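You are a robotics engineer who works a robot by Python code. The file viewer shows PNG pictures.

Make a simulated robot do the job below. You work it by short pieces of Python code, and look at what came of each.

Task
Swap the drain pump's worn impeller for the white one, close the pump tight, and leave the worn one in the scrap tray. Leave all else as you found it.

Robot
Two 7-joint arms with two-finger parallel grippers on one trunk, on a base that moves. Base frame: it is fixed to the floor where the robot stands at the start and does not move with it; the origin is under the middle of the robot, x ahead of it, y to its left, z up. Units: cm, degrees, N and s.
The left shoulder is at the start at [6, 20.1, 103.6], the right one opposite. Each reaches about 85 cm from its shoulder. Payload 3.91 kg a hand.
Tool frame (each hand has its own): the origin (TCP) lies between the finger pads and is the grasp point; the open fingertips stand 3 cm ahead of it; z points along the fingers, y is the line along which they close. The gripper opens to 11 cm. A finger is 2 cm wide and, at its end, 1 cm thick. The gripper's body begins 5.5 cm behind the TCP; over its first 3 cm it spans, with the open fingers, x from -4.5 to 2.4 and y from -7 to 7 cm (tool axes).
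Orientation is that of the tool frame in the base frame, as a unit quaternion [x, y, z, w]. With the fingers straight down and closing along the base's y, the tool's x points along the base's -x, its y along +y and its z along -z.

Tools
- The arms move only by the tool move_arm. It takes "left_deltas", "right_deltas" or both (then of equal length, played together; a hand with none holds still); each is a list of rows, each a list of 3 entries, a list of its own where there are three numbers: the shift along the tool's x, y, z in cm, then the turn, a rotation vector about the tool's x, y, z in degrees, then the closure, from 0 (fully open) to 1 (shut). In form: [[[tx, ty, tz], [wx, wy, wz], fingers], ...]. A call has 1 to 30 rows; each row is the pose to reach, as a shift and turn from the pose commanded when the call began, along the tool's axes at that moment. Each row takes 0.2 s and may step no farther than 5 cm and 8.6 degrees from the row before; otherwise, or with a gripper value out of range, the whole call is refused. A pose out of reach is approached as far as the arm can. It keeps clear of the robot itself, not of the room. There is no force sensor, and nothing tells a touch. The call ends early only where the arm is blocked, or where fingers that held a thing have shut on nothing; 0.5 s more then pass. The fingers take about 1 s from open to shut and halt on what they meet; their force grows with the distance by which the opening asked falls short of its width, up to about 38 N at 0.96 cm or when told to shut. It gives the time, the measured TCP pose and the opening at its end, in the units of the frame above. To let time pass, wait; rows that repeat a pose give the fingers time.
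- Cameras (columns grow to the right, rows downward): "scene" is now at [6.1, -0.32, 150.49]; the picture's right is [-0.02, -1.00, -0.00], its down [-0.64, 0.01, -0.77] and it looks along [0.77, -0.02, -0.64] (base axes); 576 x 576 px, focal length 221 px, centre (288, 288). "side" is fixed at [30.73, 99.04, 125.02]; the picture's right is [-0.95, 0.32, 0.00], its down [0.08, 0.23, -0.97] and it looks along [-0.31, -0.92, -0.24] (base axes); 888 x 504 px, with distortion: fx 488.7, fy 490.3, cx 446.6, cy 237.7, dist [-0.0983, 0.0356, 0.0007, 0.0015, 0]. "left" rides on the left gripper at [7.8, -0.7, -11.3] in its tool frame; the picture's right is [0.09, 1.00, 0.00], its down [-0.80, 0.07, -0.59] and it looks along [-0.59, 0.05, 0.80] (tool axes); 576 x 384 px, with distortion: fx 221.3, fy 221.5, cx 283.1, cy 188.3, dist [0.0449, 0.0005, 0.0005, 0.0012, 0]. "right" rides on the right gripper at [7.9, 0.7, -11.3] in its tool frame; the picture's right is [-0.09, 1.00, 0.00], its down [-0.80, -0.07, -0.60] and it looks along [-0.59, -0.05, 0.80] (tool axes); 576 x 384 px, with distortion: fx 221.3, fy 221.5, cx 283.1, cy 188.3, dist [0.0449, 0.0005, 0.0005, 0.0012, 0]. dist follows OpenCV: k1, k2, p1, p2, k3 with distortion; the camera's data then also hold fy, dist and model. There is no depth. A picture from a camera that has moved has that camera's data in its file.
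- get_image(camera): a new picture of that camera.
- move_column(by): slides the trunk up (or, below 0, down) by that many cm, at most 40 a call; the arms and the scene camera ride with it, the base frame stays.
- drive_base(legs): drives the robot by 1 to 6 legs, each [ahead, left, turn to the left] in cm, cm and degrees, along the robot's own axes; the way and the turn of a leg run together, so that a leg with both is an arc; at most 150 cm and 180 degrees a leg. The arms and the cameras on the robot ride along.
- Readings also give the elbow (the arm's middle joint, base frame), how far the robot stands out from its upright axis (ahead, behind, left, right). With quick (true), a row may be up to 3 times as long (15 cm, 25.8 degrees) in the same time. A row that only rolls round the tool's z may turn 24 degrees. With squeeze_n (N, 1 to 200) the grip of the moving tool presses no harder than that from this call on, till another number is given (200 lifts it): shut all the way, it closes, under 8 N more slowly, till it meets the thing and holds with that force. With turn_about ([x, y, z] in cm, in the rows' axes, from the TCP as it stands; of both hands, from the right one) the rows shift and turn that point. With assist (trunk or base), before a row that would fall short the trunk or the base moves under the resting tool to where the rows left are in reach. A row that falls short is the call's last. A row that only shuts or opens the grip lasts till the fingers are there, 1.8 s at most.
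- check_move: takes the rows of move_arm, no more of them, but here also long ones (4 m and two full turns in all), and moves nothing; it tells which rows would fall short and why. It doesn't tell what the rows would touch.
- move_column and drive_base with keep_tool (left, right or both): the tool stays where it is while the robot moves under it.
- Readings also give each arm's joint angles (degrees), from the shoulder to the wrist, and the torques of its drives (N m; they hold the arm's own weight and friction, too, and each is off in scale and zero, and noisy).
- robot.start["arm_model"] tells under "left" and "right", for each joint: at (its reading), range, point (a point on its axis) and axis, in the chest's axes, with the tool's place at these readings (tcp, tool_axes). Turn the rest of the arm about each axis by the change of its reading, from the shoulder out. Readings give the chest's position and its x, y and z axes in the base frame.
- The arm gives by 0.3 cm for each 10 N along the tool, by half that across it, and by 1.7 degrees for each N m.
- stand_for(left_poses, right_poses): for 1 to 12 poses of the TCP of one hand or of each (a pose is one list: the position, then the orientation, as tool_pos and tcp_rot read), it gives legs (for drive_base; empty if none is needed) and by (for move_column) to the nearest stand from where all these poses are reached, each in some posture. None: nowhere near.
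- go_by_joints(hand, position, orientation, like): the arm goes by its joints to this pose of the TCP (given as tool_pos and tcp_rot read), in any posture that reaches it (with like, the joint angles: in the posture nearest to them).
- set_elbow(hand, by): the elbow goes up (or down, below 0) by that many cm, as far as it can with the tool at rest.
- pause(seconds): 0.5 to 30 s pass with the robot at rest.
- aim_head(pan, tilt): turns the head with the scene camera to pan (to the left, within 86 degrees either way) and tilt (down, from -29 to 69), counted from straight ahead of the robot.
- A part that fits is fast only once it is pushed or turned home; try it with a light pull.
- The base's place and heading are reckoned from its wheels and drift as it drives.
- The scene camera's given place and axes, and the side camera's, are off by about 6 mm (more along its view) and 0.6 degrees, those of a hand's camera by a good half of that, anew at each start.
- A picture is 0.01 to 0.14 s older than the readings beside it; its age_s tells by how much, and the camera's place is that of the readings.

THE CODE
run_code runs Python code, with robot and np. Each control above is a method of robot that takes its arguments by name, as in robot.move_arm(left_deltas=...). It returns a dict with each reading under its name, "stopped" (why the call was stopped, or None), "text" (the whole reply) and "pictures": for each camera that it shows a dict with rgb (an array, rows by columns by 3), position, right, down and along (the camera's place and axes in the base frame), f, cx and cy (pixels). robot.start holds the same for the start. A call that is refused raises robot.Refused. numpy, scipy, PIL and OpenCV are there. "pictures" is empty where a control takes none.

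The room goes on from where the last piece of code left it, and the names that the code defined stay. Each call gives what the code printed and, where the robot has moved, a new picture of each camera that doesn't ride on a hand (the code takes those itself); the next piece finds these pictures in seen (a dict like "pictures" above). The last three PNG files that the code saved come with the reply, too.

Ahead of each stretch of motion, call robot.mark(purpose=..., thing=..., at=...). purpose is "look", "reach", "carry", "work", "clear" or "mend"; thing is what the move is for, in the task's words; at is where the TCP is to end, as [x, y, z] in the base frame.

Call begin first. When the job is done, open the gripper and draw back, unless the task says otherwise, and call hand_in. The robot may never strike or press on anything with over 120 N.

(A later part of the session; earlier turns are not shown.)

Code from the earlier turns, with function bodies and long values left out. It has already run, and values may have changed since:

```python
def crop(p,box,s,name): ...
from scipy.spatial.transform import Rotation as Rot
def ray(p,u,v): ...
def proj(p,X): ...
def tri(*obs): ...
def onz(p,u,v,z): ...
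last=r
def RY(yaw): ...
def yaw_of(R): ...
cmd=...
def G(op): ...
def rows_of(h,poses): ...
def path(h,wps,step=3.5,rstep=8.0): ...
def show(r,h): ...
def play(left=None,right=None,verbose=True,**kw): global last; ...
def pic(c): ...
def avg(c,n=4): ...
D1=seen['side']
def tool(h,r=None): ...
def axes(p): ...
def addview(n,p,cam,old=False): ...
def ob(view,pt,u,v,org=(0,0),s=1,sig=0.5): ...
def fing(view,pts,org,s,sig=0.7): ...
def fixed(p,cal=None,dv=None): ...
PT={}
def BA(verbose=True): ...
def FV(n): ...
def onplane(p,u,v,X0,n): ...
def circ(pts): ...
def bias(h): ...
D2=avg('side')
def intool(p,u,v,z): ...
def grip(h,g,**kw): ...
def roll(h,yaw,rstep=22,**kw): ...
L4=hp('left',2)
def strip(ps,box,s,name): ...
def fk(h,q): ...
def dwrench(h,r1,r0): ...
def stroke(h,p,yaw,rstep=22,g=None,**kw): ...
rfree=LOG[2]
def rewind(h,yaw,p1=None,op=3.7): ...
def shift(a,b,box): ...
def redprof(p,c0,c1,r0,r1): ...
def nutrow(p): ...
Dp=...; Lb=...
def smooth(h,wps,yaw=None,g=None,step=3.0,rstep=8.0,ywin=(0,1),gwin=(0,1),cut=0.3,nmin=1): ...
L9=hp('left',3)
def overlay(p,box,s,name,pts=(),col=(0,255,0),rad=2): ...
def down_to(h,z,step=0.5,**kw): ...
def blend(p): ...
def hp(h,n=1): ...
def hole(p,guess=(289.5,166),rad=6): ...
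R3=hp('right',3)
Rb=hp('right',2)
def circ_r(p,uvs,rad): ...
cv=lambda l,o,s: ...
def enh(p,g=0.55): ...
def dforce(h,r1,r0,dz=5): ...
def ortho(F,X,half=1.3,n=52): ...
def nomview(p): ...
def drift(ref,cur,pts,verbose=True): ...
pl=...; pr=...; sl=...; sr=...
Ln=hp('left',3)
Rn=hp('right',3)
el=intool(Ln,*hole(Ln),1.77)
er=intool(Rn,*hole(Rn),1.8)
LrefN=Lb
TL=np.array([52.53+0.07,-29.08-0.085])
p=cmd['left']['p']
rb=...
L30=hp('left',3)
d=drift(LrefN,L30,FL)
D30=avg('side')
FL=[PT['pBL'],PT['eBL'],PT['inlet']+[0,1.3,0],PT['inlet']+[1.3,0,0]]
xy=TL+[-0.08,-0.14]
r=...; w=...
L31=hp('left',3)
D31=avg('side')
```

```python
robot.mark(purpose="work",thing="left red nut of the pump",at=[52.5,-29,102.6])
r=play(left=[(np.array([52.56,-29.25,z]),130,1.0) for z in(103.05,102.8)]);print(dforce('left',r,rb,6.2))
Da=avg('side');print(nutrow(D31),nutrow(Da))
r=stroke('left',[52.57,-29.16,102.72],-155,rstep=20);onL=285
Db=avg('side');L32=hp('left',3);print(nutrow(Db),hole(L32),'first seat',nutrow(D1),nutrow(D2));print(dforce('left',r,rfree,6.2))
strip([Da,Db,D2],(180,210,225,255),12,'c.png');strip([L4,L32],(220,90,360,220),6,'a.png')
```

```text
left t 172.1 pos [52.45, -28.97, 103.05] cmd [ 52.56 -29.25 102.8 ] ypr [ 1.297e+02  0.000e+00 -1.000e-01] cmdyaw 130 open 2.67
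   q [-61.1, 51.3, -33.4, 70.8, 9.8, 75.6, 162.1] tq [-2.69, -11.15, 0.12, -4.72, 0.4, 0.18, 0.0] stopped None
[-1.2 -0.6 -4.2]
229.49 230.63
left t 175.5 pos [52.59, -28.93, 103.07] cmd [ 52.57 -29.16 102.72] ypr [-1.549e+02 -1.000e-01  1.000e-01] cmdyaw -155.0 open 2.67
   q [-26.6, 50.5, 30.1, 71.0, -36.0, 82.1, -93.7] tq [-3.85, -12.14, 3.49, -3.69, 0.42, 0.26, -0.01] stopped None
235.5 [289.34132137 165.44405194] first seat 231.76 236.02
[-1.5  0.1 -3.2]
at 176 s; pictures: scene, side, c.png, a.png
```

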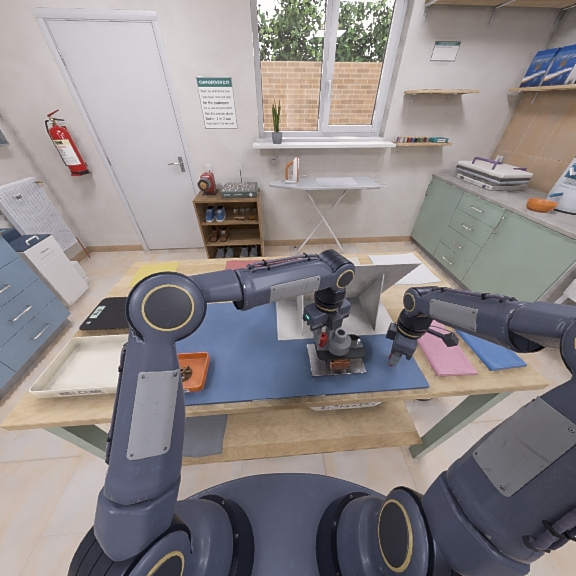

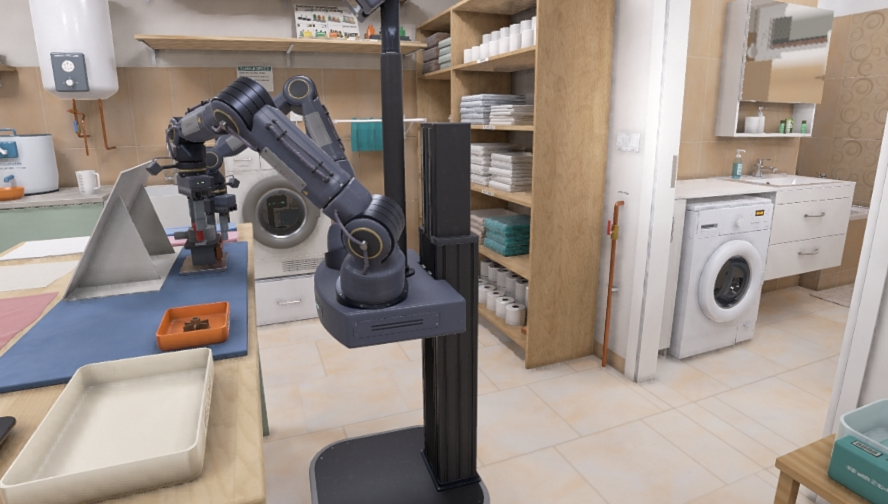

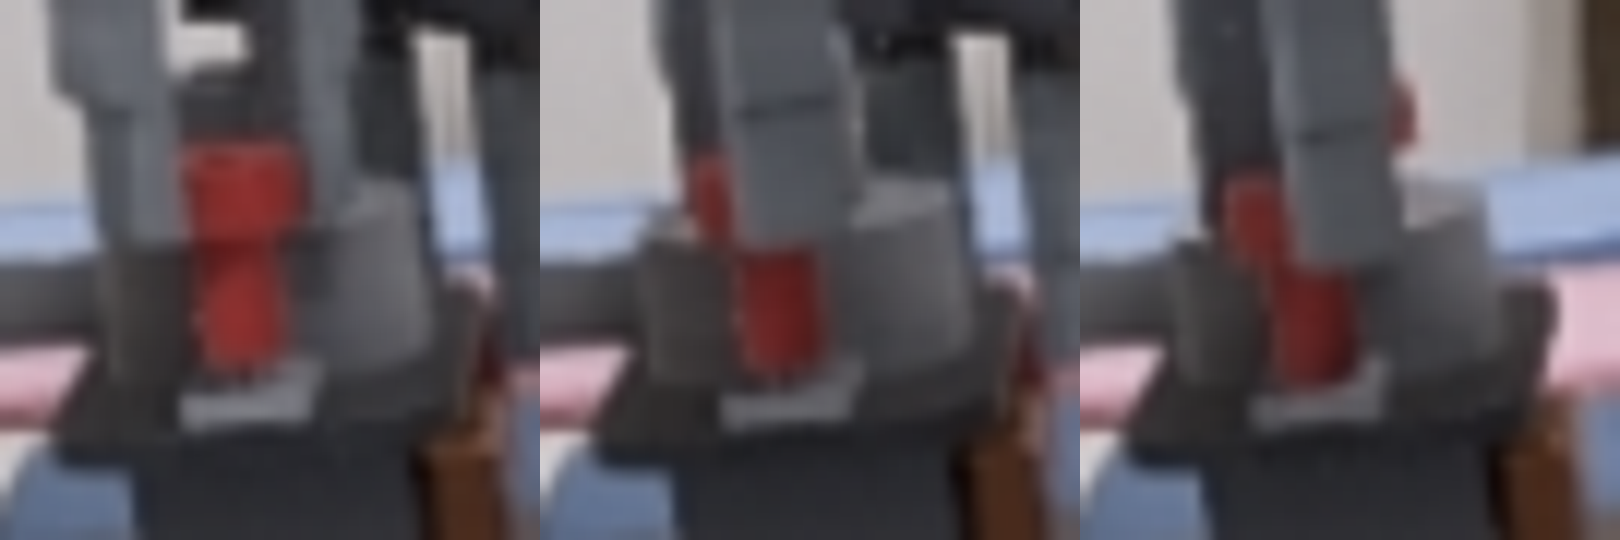

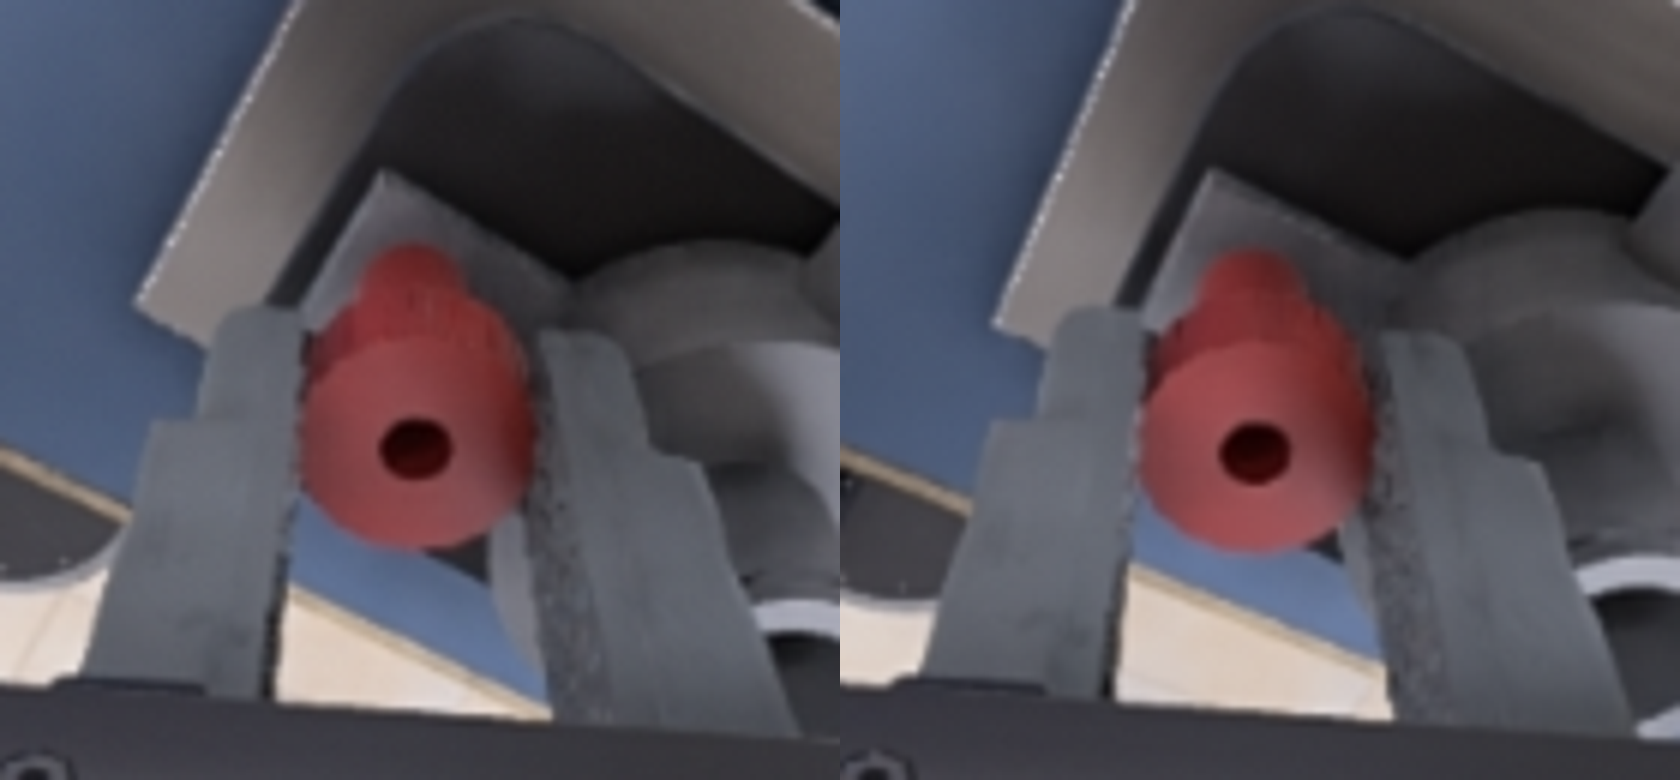

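```python
zc=103.1
for k in range(3):
    zc-=0.1
    rf=rewind('left',130,[52.53,-29.15,zc]);La=hp('left',2);e=intool(La,*hole(La),1.77);Dn=avg('side');print('e',e.round(2),'row',nutrow(Dn))
    assert np.abs(e[:2]).max()<0.3
    grip('left',1.0)
    r=stroke('left',[52.57,-29.14,zc-0.28],-155);onL+=285
    print(onL,'torque',r['left_joint torques'][6])
    if r['left_joint torques'][6]<-0.15: break
Db=avg('side');strip([Dn,Db,D2],(180,210,225,255),12,'c.png')
```

```text
left t 179.2 pos [52.5, -28.81, 103.09] cmd [ 52.53 -29.15 103.  ] ypr [130.2   0.3   0.2] cmdyaw 130.0 open 3.69
   q [-60.9, 51.2, -33.1, 70.7, 9.4, 76.1, 162.7] tq [-2.87, -13.07, -0.82, -5.93, 0.15, 0.08, 0.05] stopped None
e [0.11 0.02 1.77] row 230.92
left t 179.9 pos [52.46, -28.96, 103.13] cmd [ 52.53 -29.15 103.  ] ypr [1.303e+02 1.000e-01 2.000e-01] cmdyaw 130.0 open 2.61
   q [-61.2, 51.1, -33.2, 71.2, 9.2, 75.5, 162.8] tq [-2.87, -13.5, -0.82, -6.18, 0.09, 0.05, 0.01] stopped None
left t 183.1 pos [52.48, -29.01, 102.88] cmd [ 52.57 -29.14 102.72] ypr [-154.8    0.2   -0. ] cmdyaw -155.0 open 2.61
   q [-26.4, 50.7, 30.5, 70.8, -35.9, 82.5, -93.6] tq [-2.55, -13.47, 2.39, -4.52, -0.61, -0.22, 0.02] stopped None
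570 torque 0.02
left t 186.8 pos [52.43, -28.87, 102.94] cmd [ 52.53 -29.15 102.9 ] ypr [130.5   0.    0.3] cmdyaw 130.0 open 3.69
   q [-61.0, 51.0, -33.0, 71.2, 9.1, 75.6, 163.1] tq [-3.4, -13.11, -0.95, -5.95, 0.0, 0.09, 0.08] stopped None
e [0.12 0.03 1.77] row 231.27
left t 187.5 pos [52.36, -28.93, 103.0] cmd [ 52.53 -29.15 102.9 ] ypr [1.298e+02 1.000e-01 3.000e-01] cmdyaw 130.0 open 2.68
   q [-60.9, 51.1, -32.8, 71.1, 9.0, 75.6, 162.7] tq [-3.15, -13.2, -0.9, -6.26, 0.03, 0.09, 0.08] stopped None
left t 190.7 pos [52.32, -29.0, 102.83] cmd [ 52.57 -29.14 102.62] ypr [-1.55e+02  2.00e-01  1.00e-01] cmdyaw -155.0 open 2.68
   q [-26.1, 50.7, 30.9, 71.4, -36.3, 82.1, -93.6] tq [-1.74, -14.29, 2.5, -4.2, -0.6, 0.58, 0.03] stopped None
855 torque 0.03
left t 194.2 pos [52.5, -28.85, 102.91] cmd [ 52.53 -29.15 102.8 ] ypr [130.2   0.3   0.2] cmdyaw 130.0 open 3.72
   q [-60.6, 51.2, -32.6, 71.1, 9.0, 75.4, 162.9] tq [-2.86, -13.87, -0.74, -5.72, 0.03, 0.09, 0.02] stopped None
e [0.09 0.03 1.77] row 231.55
left t 195.0 pos [52.42, -28.95, 102.79] cmd [ 52.53 -29.15 102.8 ] ypr [130.1   0.4   0.3] cmdyaw 130.0 open 2.61
   q [-60.6, 51.2, -32.6, 71.3, 9.0, 75.5, 162.8] tq [-2.16, -13.96, -1.65, -6.2, -0.32, -0.27, 0.03] stopped None
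left t 198.2 pos [52.4, -29.03, 102.76] cmd [ 52.57 -29.14 102.52] ypr [-154.8    0.2   -0.2] cmdyaw -155.0 open 2.61
   q [-25.9, 50.8, 31.1, 71.5, -36.4, 82.0, -93.2] tq [-1.2, -13.45, 1.82, -4.14, -0.74, 0.37, -0.01] stopped None
1140 torque -0.01
at 198 s; pictures: scene, side, c.png
```

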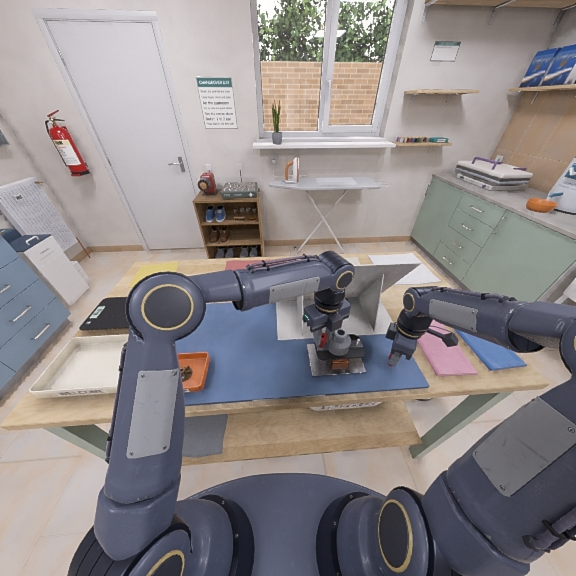

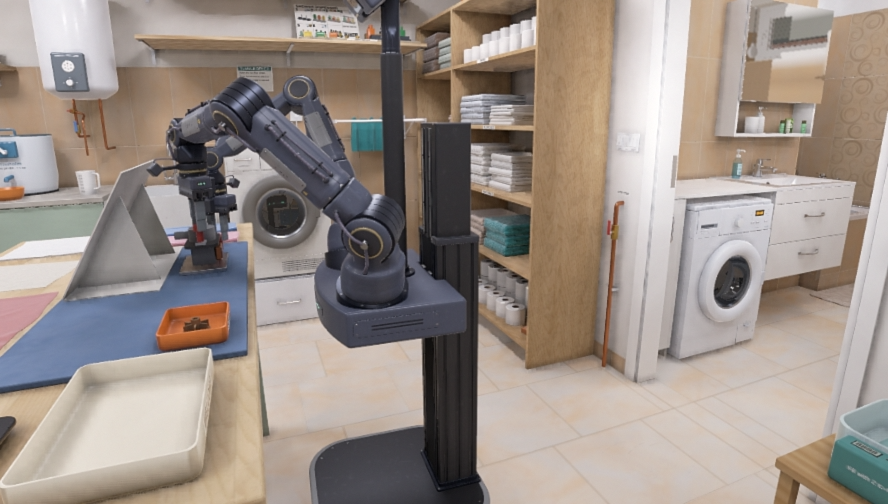

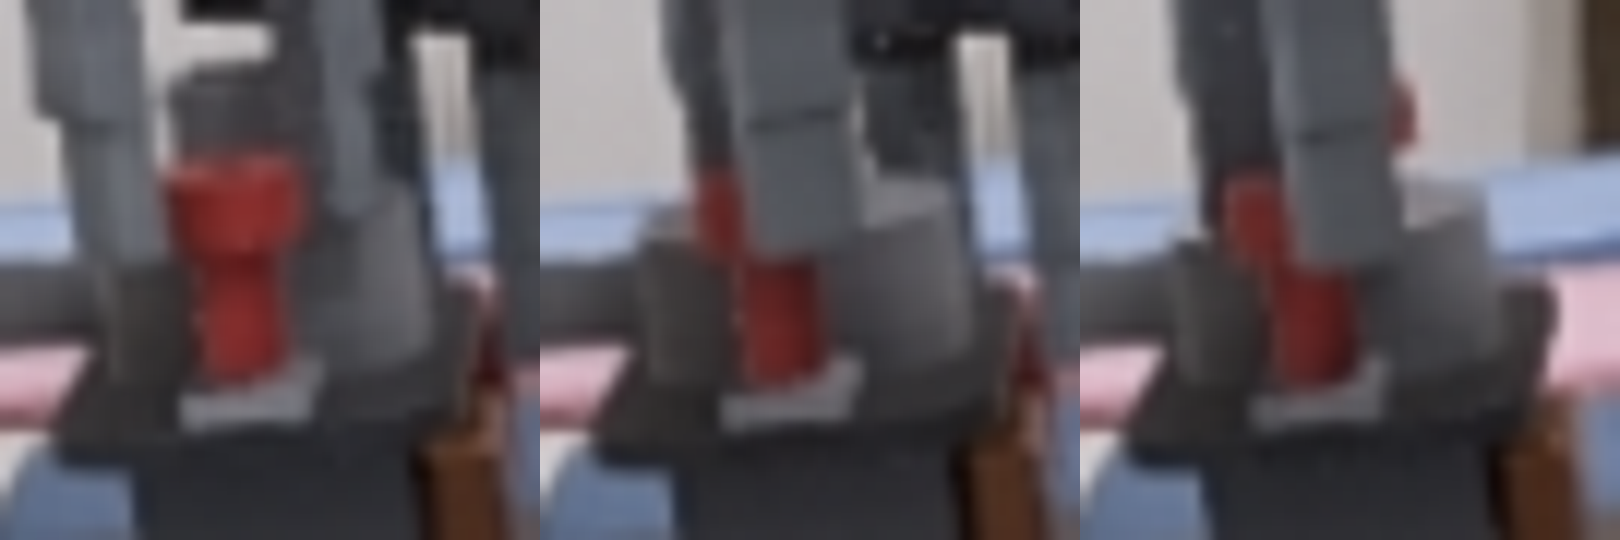

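```python
rf=rewind('left',130,[52.57,-29.2,102.68]);La=hp('left',2);e=intool(La,*hole(La),1.77);Dn=avg('side');print('e',e.round(2),'row',nutrow(Dn))
Spre=avg('scene')
grip('left',1.0)
r=stroke('left',[52.58,-29.2,102.48],-20);onL+=150
def tq(h,r=None): return (r or last)[h+'_joint torques'][6]
def yw(h): return round(float(yaw_of(Rot.from_quat(last[h+'_tcp_rot']))[0]),1)
while tq('left')>-0.15 and cmd['left']['yaw']>-160:
    r=roll('left',cmd['left']['yaw']-21,verbose=False);onL+=21;print(onL,cmd['left']['yaw'],yw('left'),tq('left'))
Lt=hp('left',3);Db=avg('side');strip([Dn,Db,D2],(180,210,225,255),12,'c.png');strip([La,Lt],(220,90,360,220),6,'a.png')
```

```text
left t 202.3 pos [52.51, -28.9, 102.79] cmd [ 52.57 -29.2  102.68] ypr [130.5   0.4   0. ] cmdyaw 130.0 open 3.67
   q [-60.5, 51.3, -32.4, 71.1, 9.0, 75.4, 163.1] tq [-3.12, -12.95, -0.39, -5.95, 0.08, 0.09, 0.01] stopped None
e [0.04 0.04 1.77] row 231.9
left t 203.1 pos [52.47, -28.94, 102.75] cmd [ 52.57 -29.2  102.68] ypr [129.9   0.2   0.2] cmdyaw 130.0 open 2.66
   q [-60.6, 51.2, -32.3, 71.2, 8.8, 75.2, 162.9] tq [-2.9, -13.46, -0.99, -5.91, -0.01, -0.23, 0.06] stopped None
left t 205.1 pos [52.37, -29.04, 102.61] cmd [ 52.58 -29.2  102.48] ypr [-19.7  -0.2  -0. ] cmdyaw -20.0 open 2.66
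   q [-42.1, 47.2, 1.7, 71.6, -16.3, 75.7, 29.6] tq [-2.88, -11.59, 2.0, -4.94, 0.04, -0.12, 0.02] stopped None
1311 -41.0 -40.7 -0.02
1332 -62.0 -62.0 0.0
1353 -83.0 -82.8 0.01
1374 -104.0 -104.1 -0.01
1395 -125.0 -124.8 -0.02
1416 -146.0 -145.9 -0.02
1437 -167.0 -167.4 -0.05
at 210 s; pictures: scene, side, c.png, a.png
```

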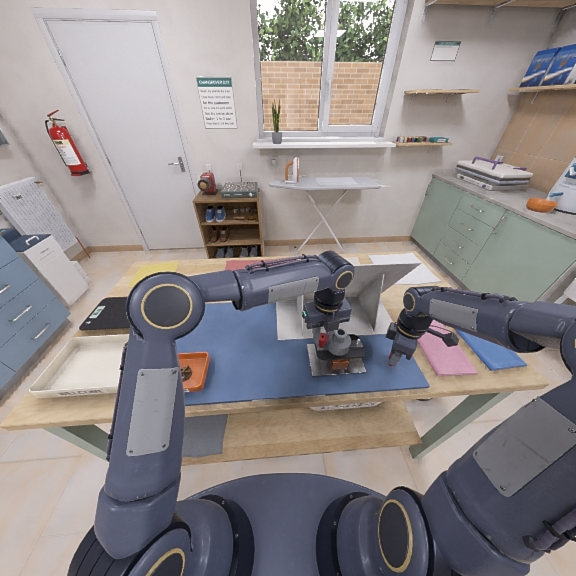

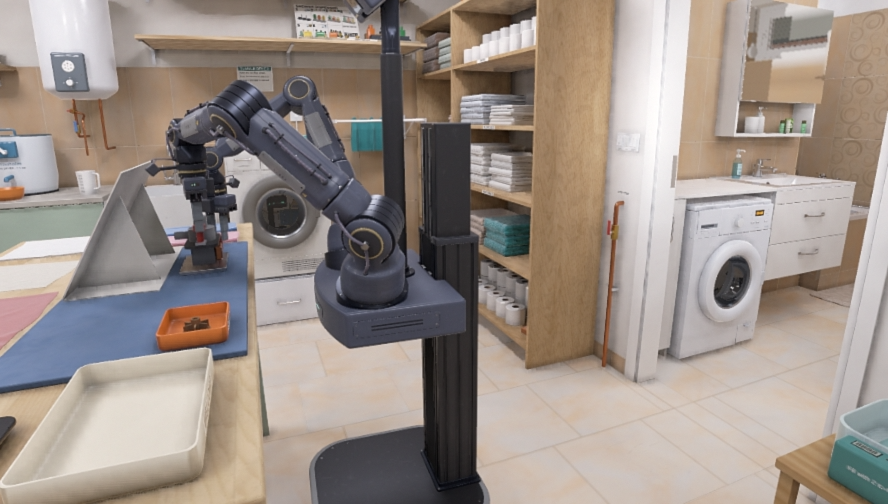

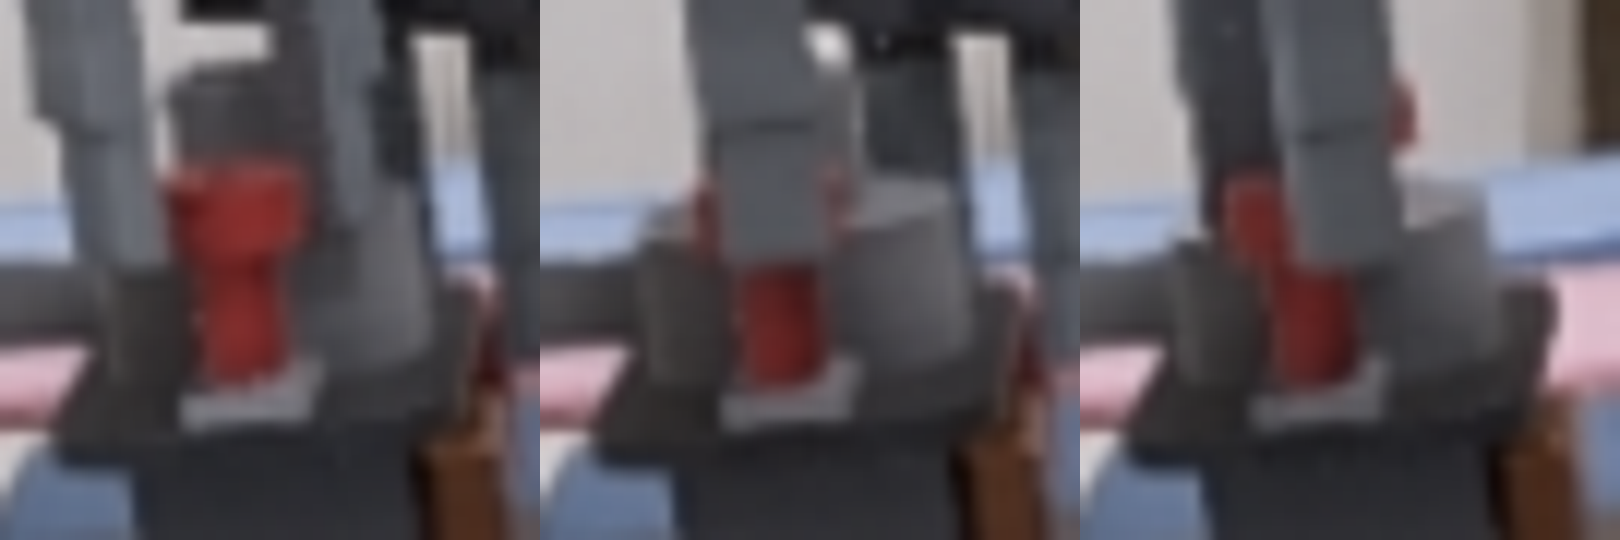

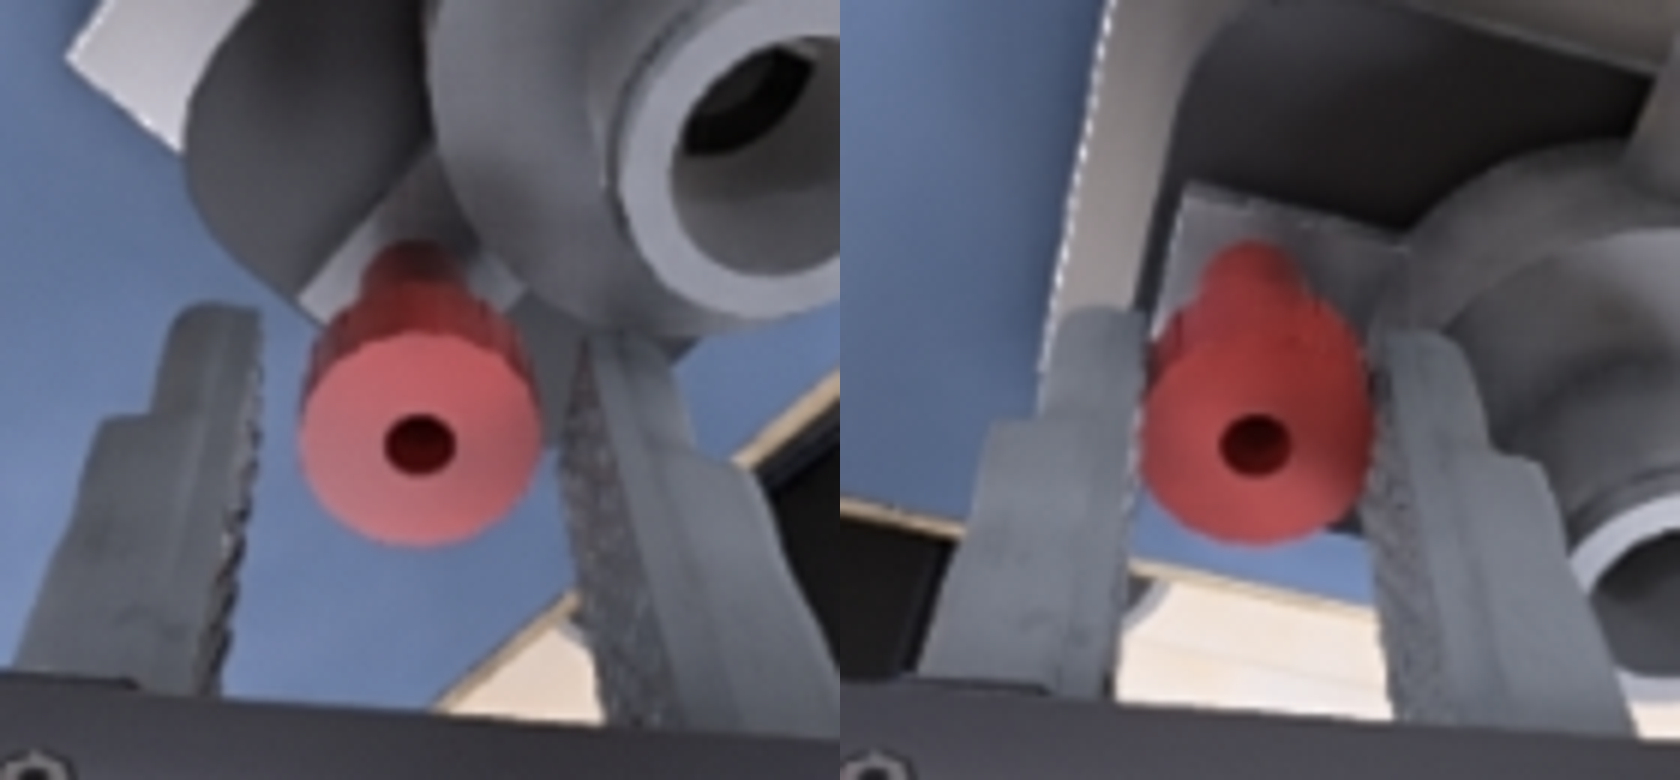

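```python
while tq('left')>-0.35 and cmd['left']['yaw']>-215:
    st=12 if tq('left')>-0.15 else 5
    r=roll('left',cmd['left']['yaw']-st,verbose=False);onL+=st;print(onL,cmd['left']['yaw'],yw('left'),tq('left'),r['left_joint angles'][6],r['left_opening'])
Lt=hp('left',3);Db=avg('side');strip([Dn,Db,D2],(180,210,225,255),12,'c.png');strip([La,Lt],(220,90,360,220),6,'a.png')
Sn=avg('scene');print(shift(Spre,Sn,(306,362,325,380)),shift(Spre,Sn,(352,360,372,378)),shift(Spre,Sn,(410,375,440,395)))
```

```text
1449 -179.0 -178.6 -0.17 -115.3 2.66
1454 -184.0 176.6 -0.24 -119.8 2.66
1459 -189.0 171.9 -0.31 -124.2 2.66
1464 -194.0 166.8 -0.34 -129.0 2.66
1469 -199.0 161.7 -0.26 -133.9 2.66
1474 -204.0 156.7 -0.28 -138.4 2.63
1479 -209.0 151.9 -0.4 -143.0 2.63
(array([0.5 , 0.08]), 0.912) (array([-0.1 , -0.14]), 0.96) (array([ 0.28, -0.06]), 0.994)
at 213 s; pictures: scene, side, c.png, a.png
```

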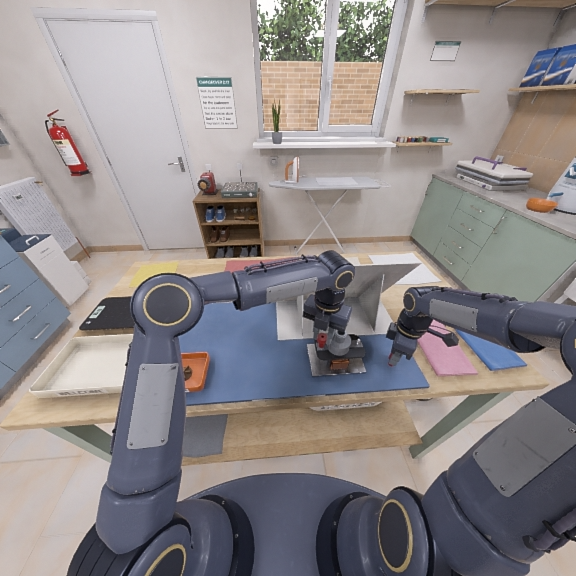

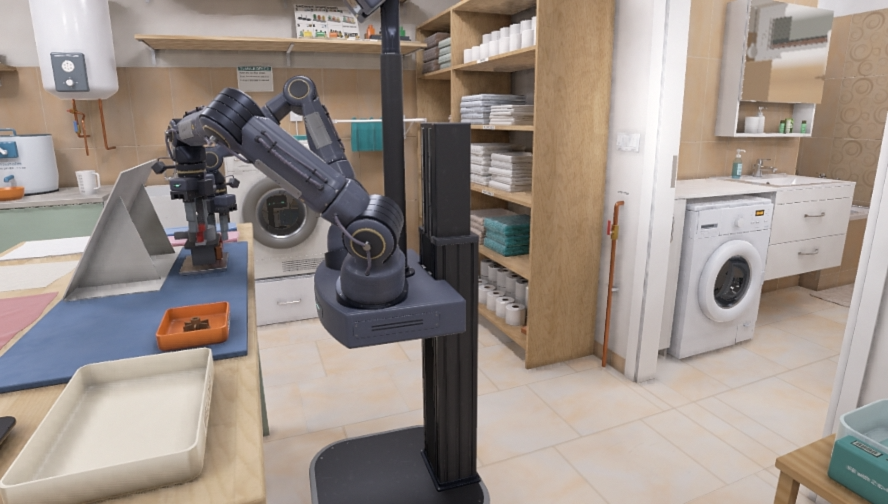

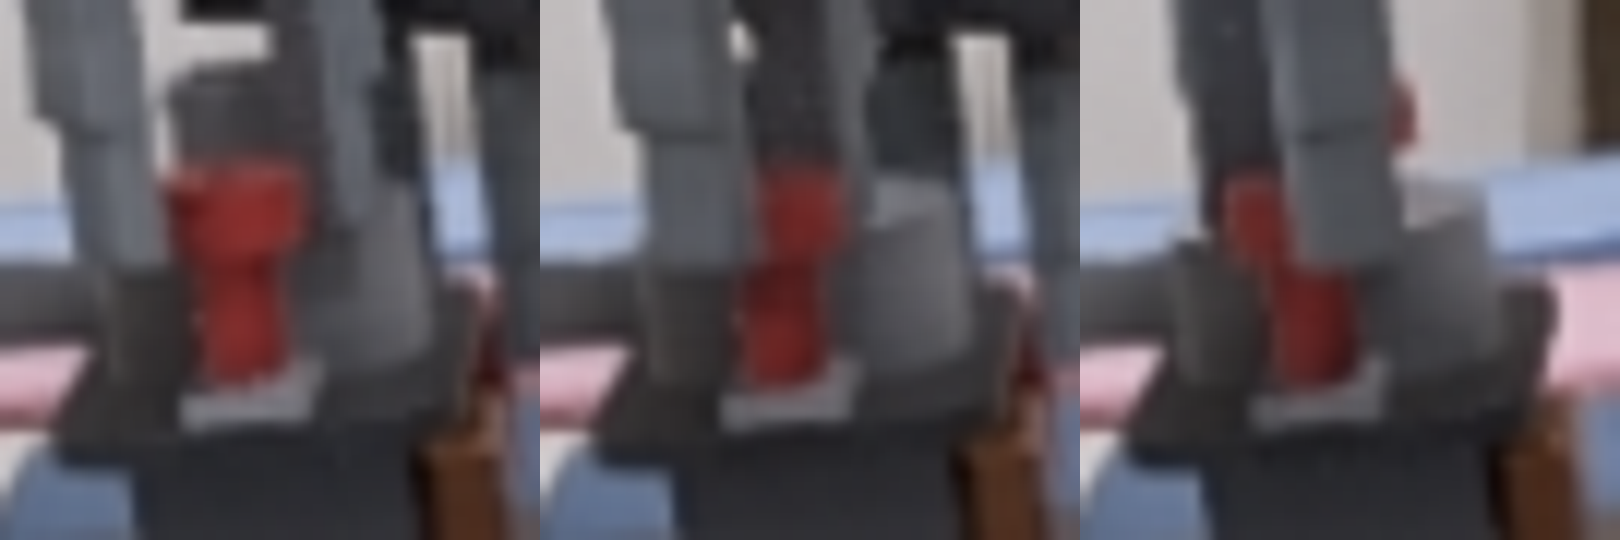

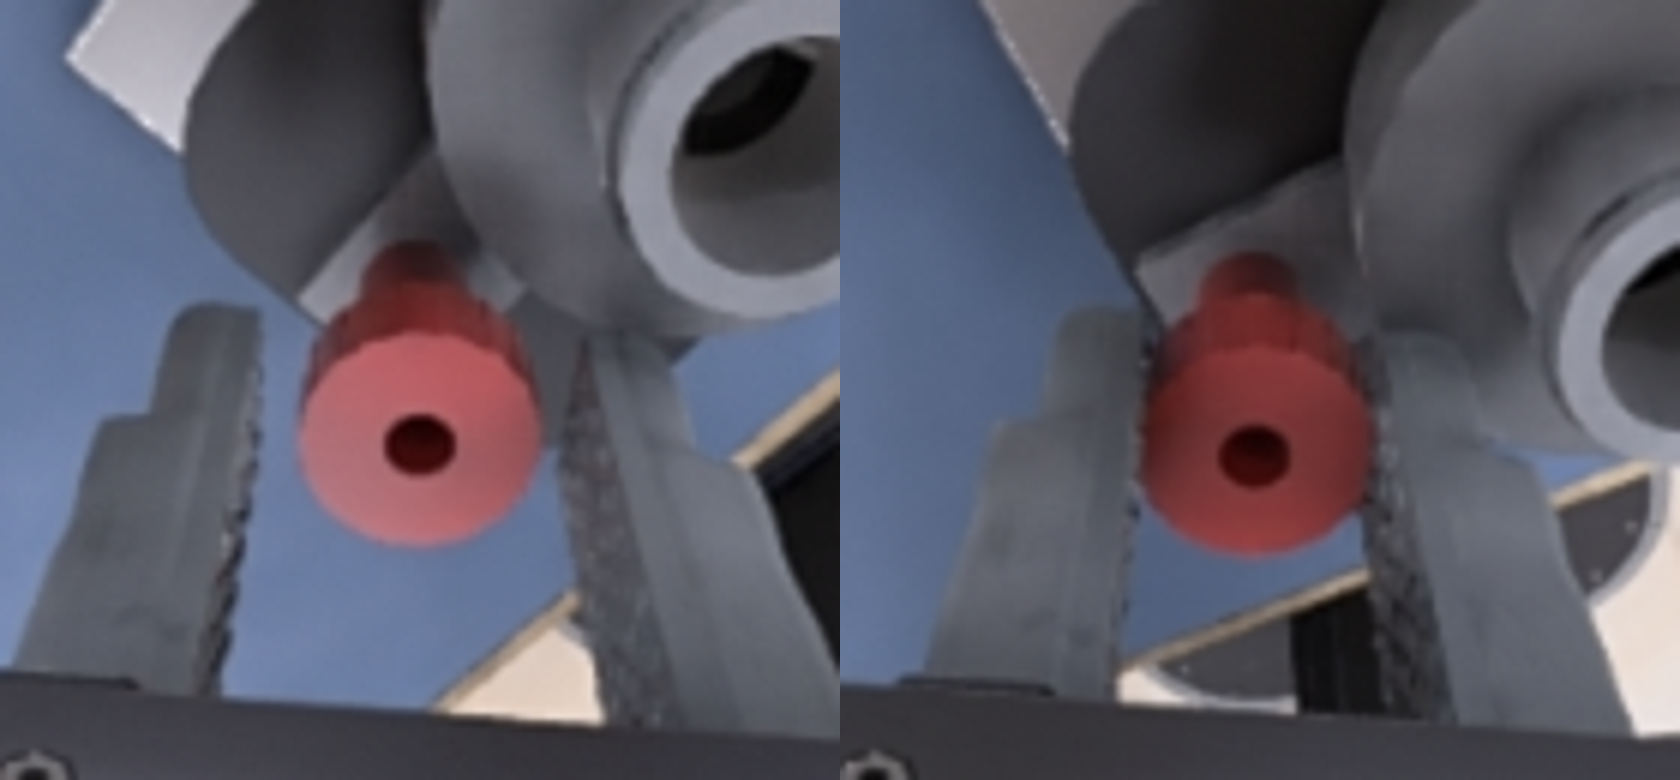

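```python
ps=[Lt]
for k in range(2):
    r=roll('left',cmd['left']['yaw']-6,verbose=False);onL+=6;print(onL,cmd['left']['yaw'],yw('left'),tq('left'),r['left_joint angles'][6],r['left_opening'])
    ps.append(hp('left',4))
    if tq('left')<-0.55: break
strip([enh(p) for p in ps],(262,125,318,190),10,'a.png')
```

```text
1485 -215.0 145.8 -0.51 -148.6 2.63
1491 -221.0 140.0 -0.62 -154.0 2.63
at 214 s; pictures: scene, side, a.png
```

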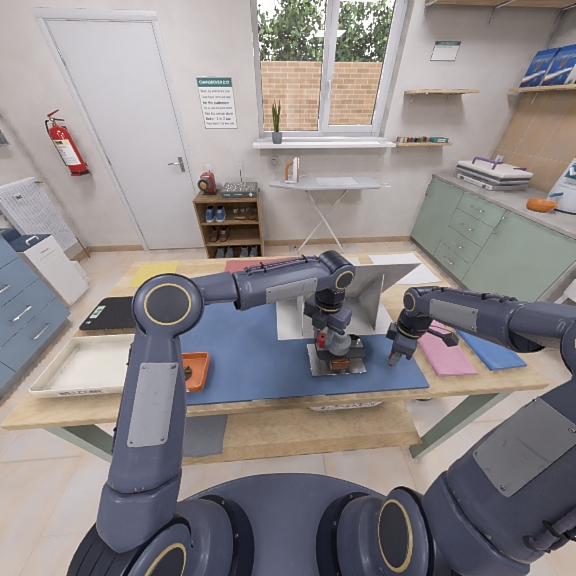

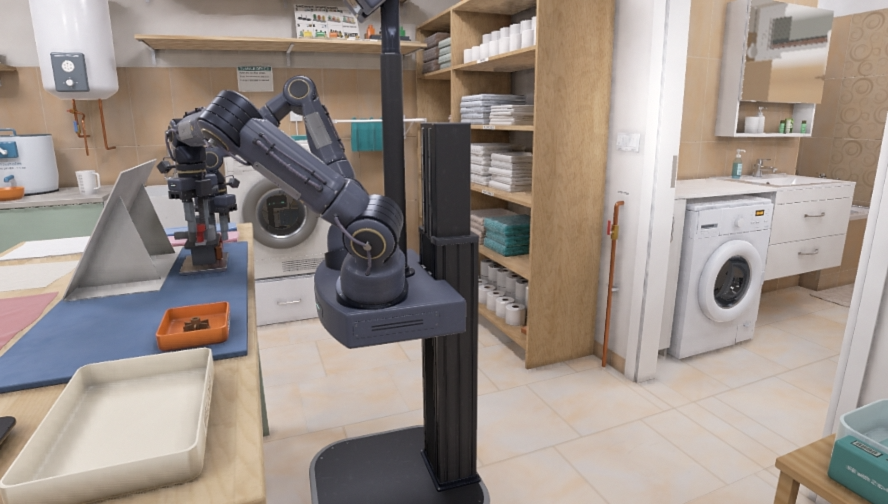

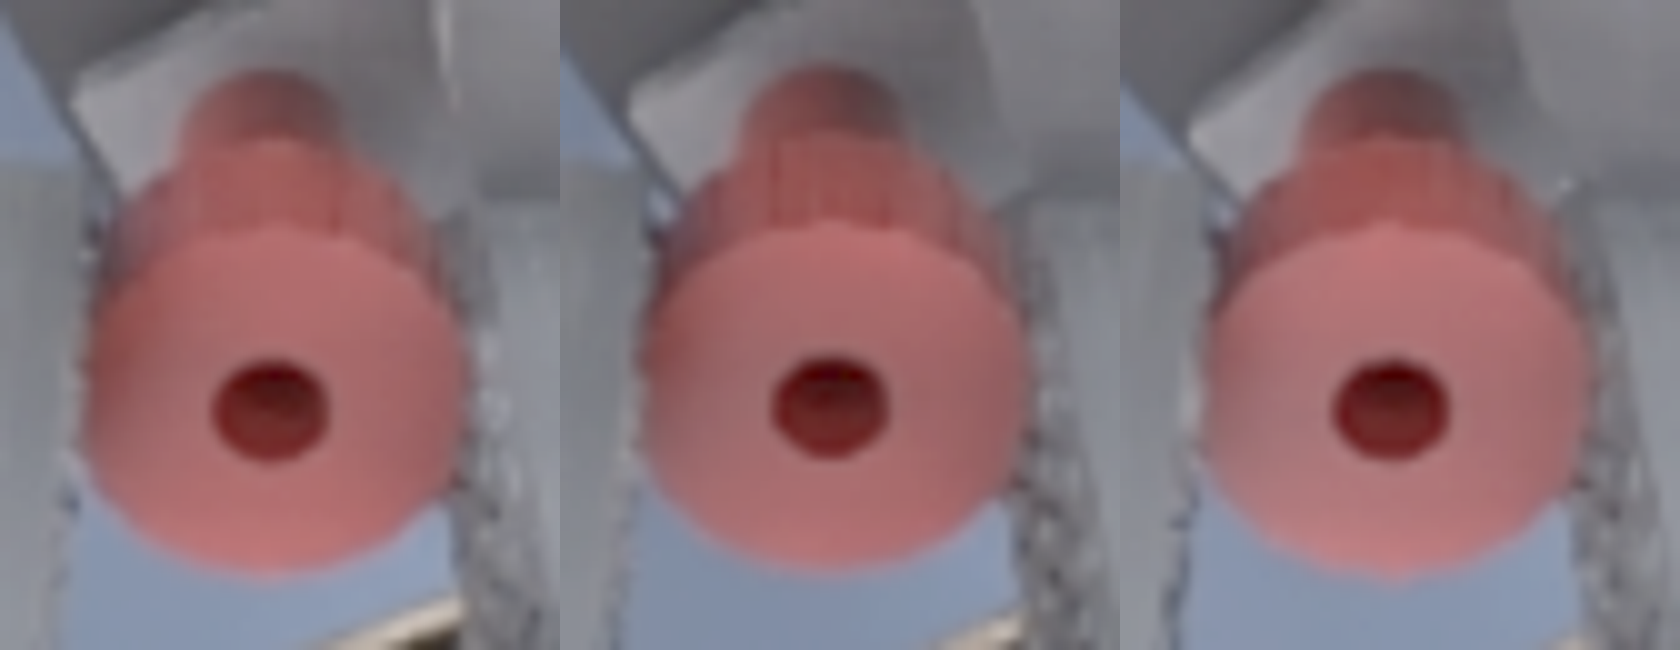

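```python
r=roll('left',cmd['left']['yaw']-5,verbose=False);onL+=5;print(onL,cmd['left']['yaw'],yw('left'),tq('left'),r['left_joint angles'][6],r['left_opening'])
robot.mark(purpose="clear",thing="left red nut of the pump",at=[42,-4,112])
p=cmd['left']['p'].copy();y0=cmd['left']['yaw'];p[2]=102.58
play(left=[(p,y0,G(3.7))])if False else None
grip('left',G(3.7))
play(left=[(np.r_[p[:2],z],y0,G(3.7)) for z in(103.8,106)])
Lend=hp('left',3)
play(left=smooth('left',[(52.3,-28.5,110),(42,-4,112)],yaw=-125,g=0.0,step=4,cut=0.5,gwin=(0.2,1)))
RrefN=Rb;print(RrefN['cmd'],hole(RrefN),intool(RrefN,*hole(RrefN),1.8))
robot.mark(purpose="carry",thing="right red nut of the pump",at=[53.2,-39.8,103.1])
TR=np.array([53.1,-39.75]);p=cmd['right']['p']
rb=play(right=smooth('right',[(p[0],p[1],105),(TR[0],TR[1],107.3),(TR[0],TR[1],104.8)],yaw=150,step=2.8,ywin=(0.1,0.9),cut=0.4))
R30=hp('right',3)
FR=[PT['pBR']+[0,0,0.3],PT['pFR'],PT['pBL'],PT['eBR']]
d=drift(RrefN,R30,FR);print(d,hole(R30),intool(R30,*hole(R30),1.8))
print('first stroke ref',drift(R3,R30,FR),intool(R3,*hole(R3),1.8),R3['cmd'])
overlay(nomview(R30),(150,20,400,220),6,'b.png',FR+[PT['studR']])
```

```text
1496 -226.0 135.3 -0.68 -158.4 2.65
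left t 215.8 pos [52.6, -28.97, 102.59] cmd [ 52.58 -29.2  102.48] ypr [134.1   0.3  -0. ] cmdyaw -226.0 open 3.73
   q [-20.0, 54.6, 43.4, 71.3, -45.5, 86.3, -159.5] tq [-4.4, -14.37, 4.75, -4.27, 0.1, 0.03, 0.05] stopped None
left t 216.8 pos [52.41, -28.92, 106.11] cmd [ 52.58 -29.2  106.  ] ypr [134.1   0.3  -0. ] cmdyaw -226.0 open 3.73
   q [-21.7, 52.9, 44.1, 67.2, -44.1, 91.0, -160.9] tq [-4.16, -14.1, 4.36, -4.09, 0.05, -0.04, 0.09] stopped None
left t 220.4 pos [41.92, -3.72, 112.15] cmd [ 42.  -4. 112.] ypr [-1.249e+02  2.000e-01 -1.000e-01] cmdyaw -125.0 open 11.0
   q [2.2, 3.2, 32.2, 102.8, -18.9, 85.3, -91.6] tq [-1.82, -5.48, 2.47, -5.46, 0.03, -0.01, 0.09] stopped None
(array([ 53.1 , -39.7 , 103.44]), np.float64(150.0)) [290.32005495 172.4193787 ] [-0.20112494  0.01501233  1.8       ]
right t 224.4 pos [53.11, -39.66, 104.97] cmd [ 53.1  -39.75 104.8 ] ypr [149.9   0.   -0. ] cmdyaw 150.0 open 2.69
   q [10.3, 19.0, 25.1, 93.5, -28.4, 76.1, -127.2] tq [-3.48, -11.53, 2.91, -5.54, 0.0, 0.01, -0.01] stopped None
    [ 58.8 -41.6  90.1] [ 0.136 -0.242] 0.984
    [ 47.9 -42.3  90.1] [ 0.192 -0.219] 0.989
    [ 57.8 -25.7  90.1] [ 0.233 -0.282] 0.995
    [ 54.5 -40.9  96.6] [ 0.115 -0.184] 0.975
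[-0.144  0.207  0.068  0.271] [290.25947409 169.61759633] [0.01919688 0.02681565 1.8       ]
    [ 58.8 -41.6  90.1] [-0.305  0.161] 0.984
    [ 47.9 -42.3  90.1] [-0.179  0.041] 0.984
    [ 57.8 -25.7  90.1] [-0.425  0.14 ] 0.986
    [ 54.5 -40.9  96.6] [-0.228  0.136] 0.825
first stroke ref [ 0.282 -0.117  0.074 -0.626] [0.1927938 0.0044329 1.8      ] (array([ 53.17, -39.77, 102.67]), np.float64(150.0))
at 224 s; pictures: scene, side, b.png
```

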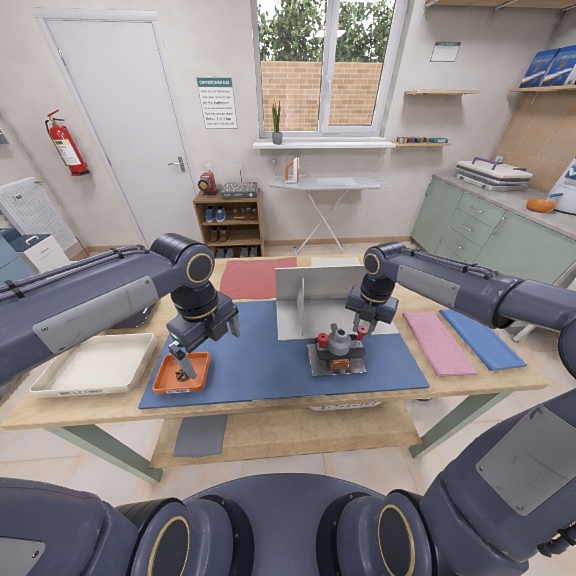

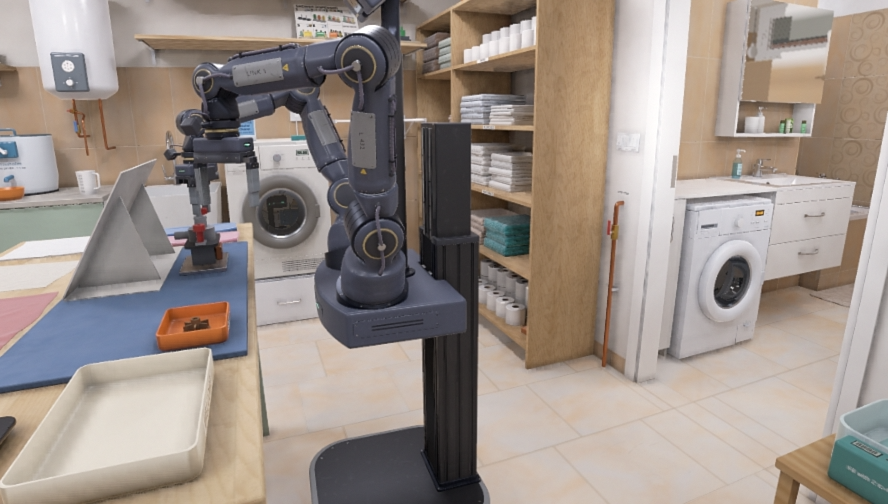

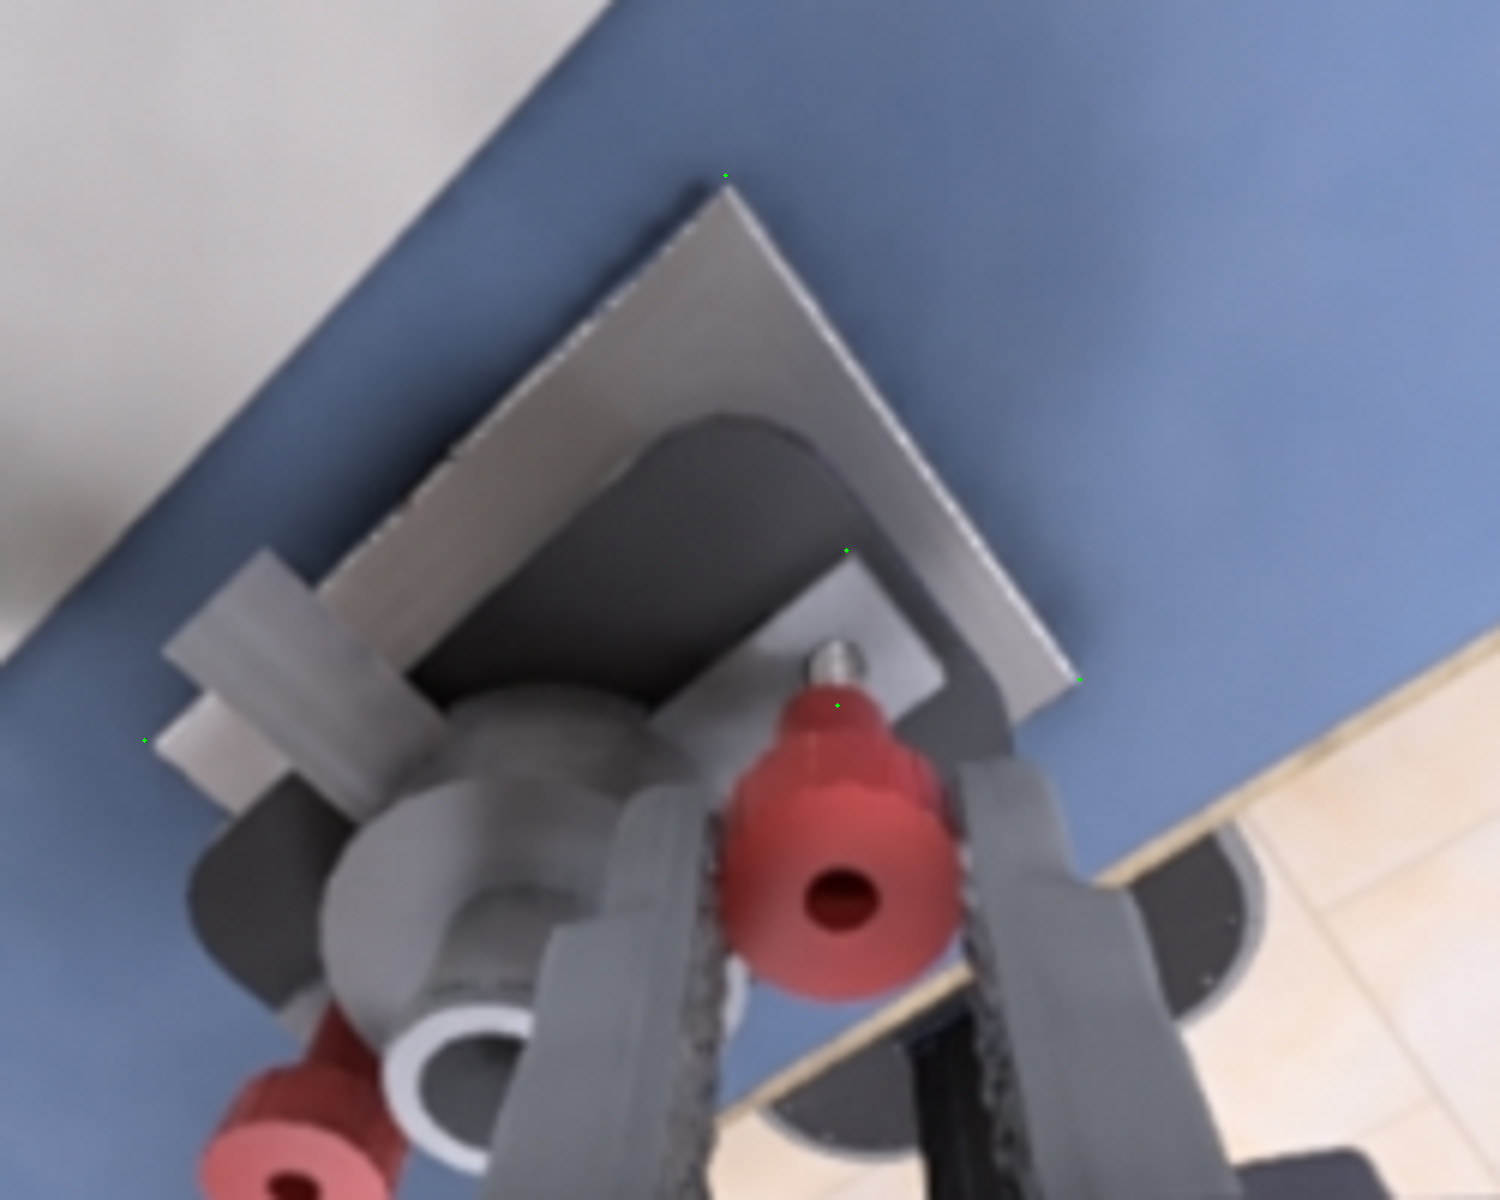

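```python
xy=TR+[-0.04,-0.02]
r=play(right=[(np.r_[xy,z],150,1.0) for z in(104.55,104.35,104.15,103.95)]);w=dforce('right',r,rb,6.2);print(w)
ok=w[2]>-4
if ok:
    r=down_to('right',103.35,0.25);w=dforce('right',r,rb,6.2);print(w);ok=w[2]>-4
R31=hp('right',3);print(drift(RrefN,R31,FR,False),hole(R31))
if ok:
    robot.mark(purpose="work",thing="right red nut of the pump",at=[53.2,-39.8,102.6])
    r=down_to('right',102.85,0.25);print(dforce('right',r,rb,6.2))
    r=stroke('right',[53.12,-39.77,102.75],-155,rstep=20);onR=305
R32=hp('right',3);strip([R31,R32],(220,90,360,220),6,'a.png')
```

```text
right t 225.5 pos [53.06, -39.74, 104.13] cmd [ 53.06 -39.77 103.95] ypr [ 1.499e+02  0.000e+00 -1.000e-01] cmdyaw 150 open 2.69
   q [10.6, 19.3, 24.9, 94.6, -28.8, 74.6, -127.0] tq [-3.66, -10.99, 2.95, -5.27, -0.09, -0.09, 0.03] stopped None
[ 0.4  0.  -1.2]
right t 226.4 pos [53.08, -39.67, 103.48] cmd [ 53.06 -39.77 103.35] ypr [149.9   0.   -0. ] cmdyaw 150.0 open 2.69
   q [10.8, 19.7, 24.7, 95.3, -29.0, 73.6, -126.7] tq [-3.57, -11.29, 2.96, -5.27, -0.02, -0.06, -0.01] stopped None
[ 0.2  0.1 -0.8]
[-0.128  0.191  0.019  0.302] [290.23694531 169.75160214]
right t 227.1 pos [53.1, -39.68, 103.13] cmd [ 53.06 -39.77 102.85] ypr [ 1.497e+02 -1.000e-01 -1.000e-01] cmdyaw 150.0 open 2.67
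   q [10.8, 19.9, 24.6, 95.6, -29.3, 73.1, -126.6] tq [-3.6, -9.34, 2.21, -4.32, -0.15, 0.28, 0.06] stopped None
[-0.7 -0.5 -4.1]
right t 230.7 pos [52.99, -39.76, 103.0] cmd [ 53.12 -39.77 102.75] ypr [-1.547e+02 -1.000e-01 -2.000e-01] cmdyaw -155.0 open 2.67
   q [-25.6, 19.8, -22.0, 95.5, -13.9, 68.3, 164.9] tq [-4.48, -7.21, 1.72, -4.43, 0.41, -0.35, 0.05] stopped None
at 231 s; pictures: scene, side, a.png
```

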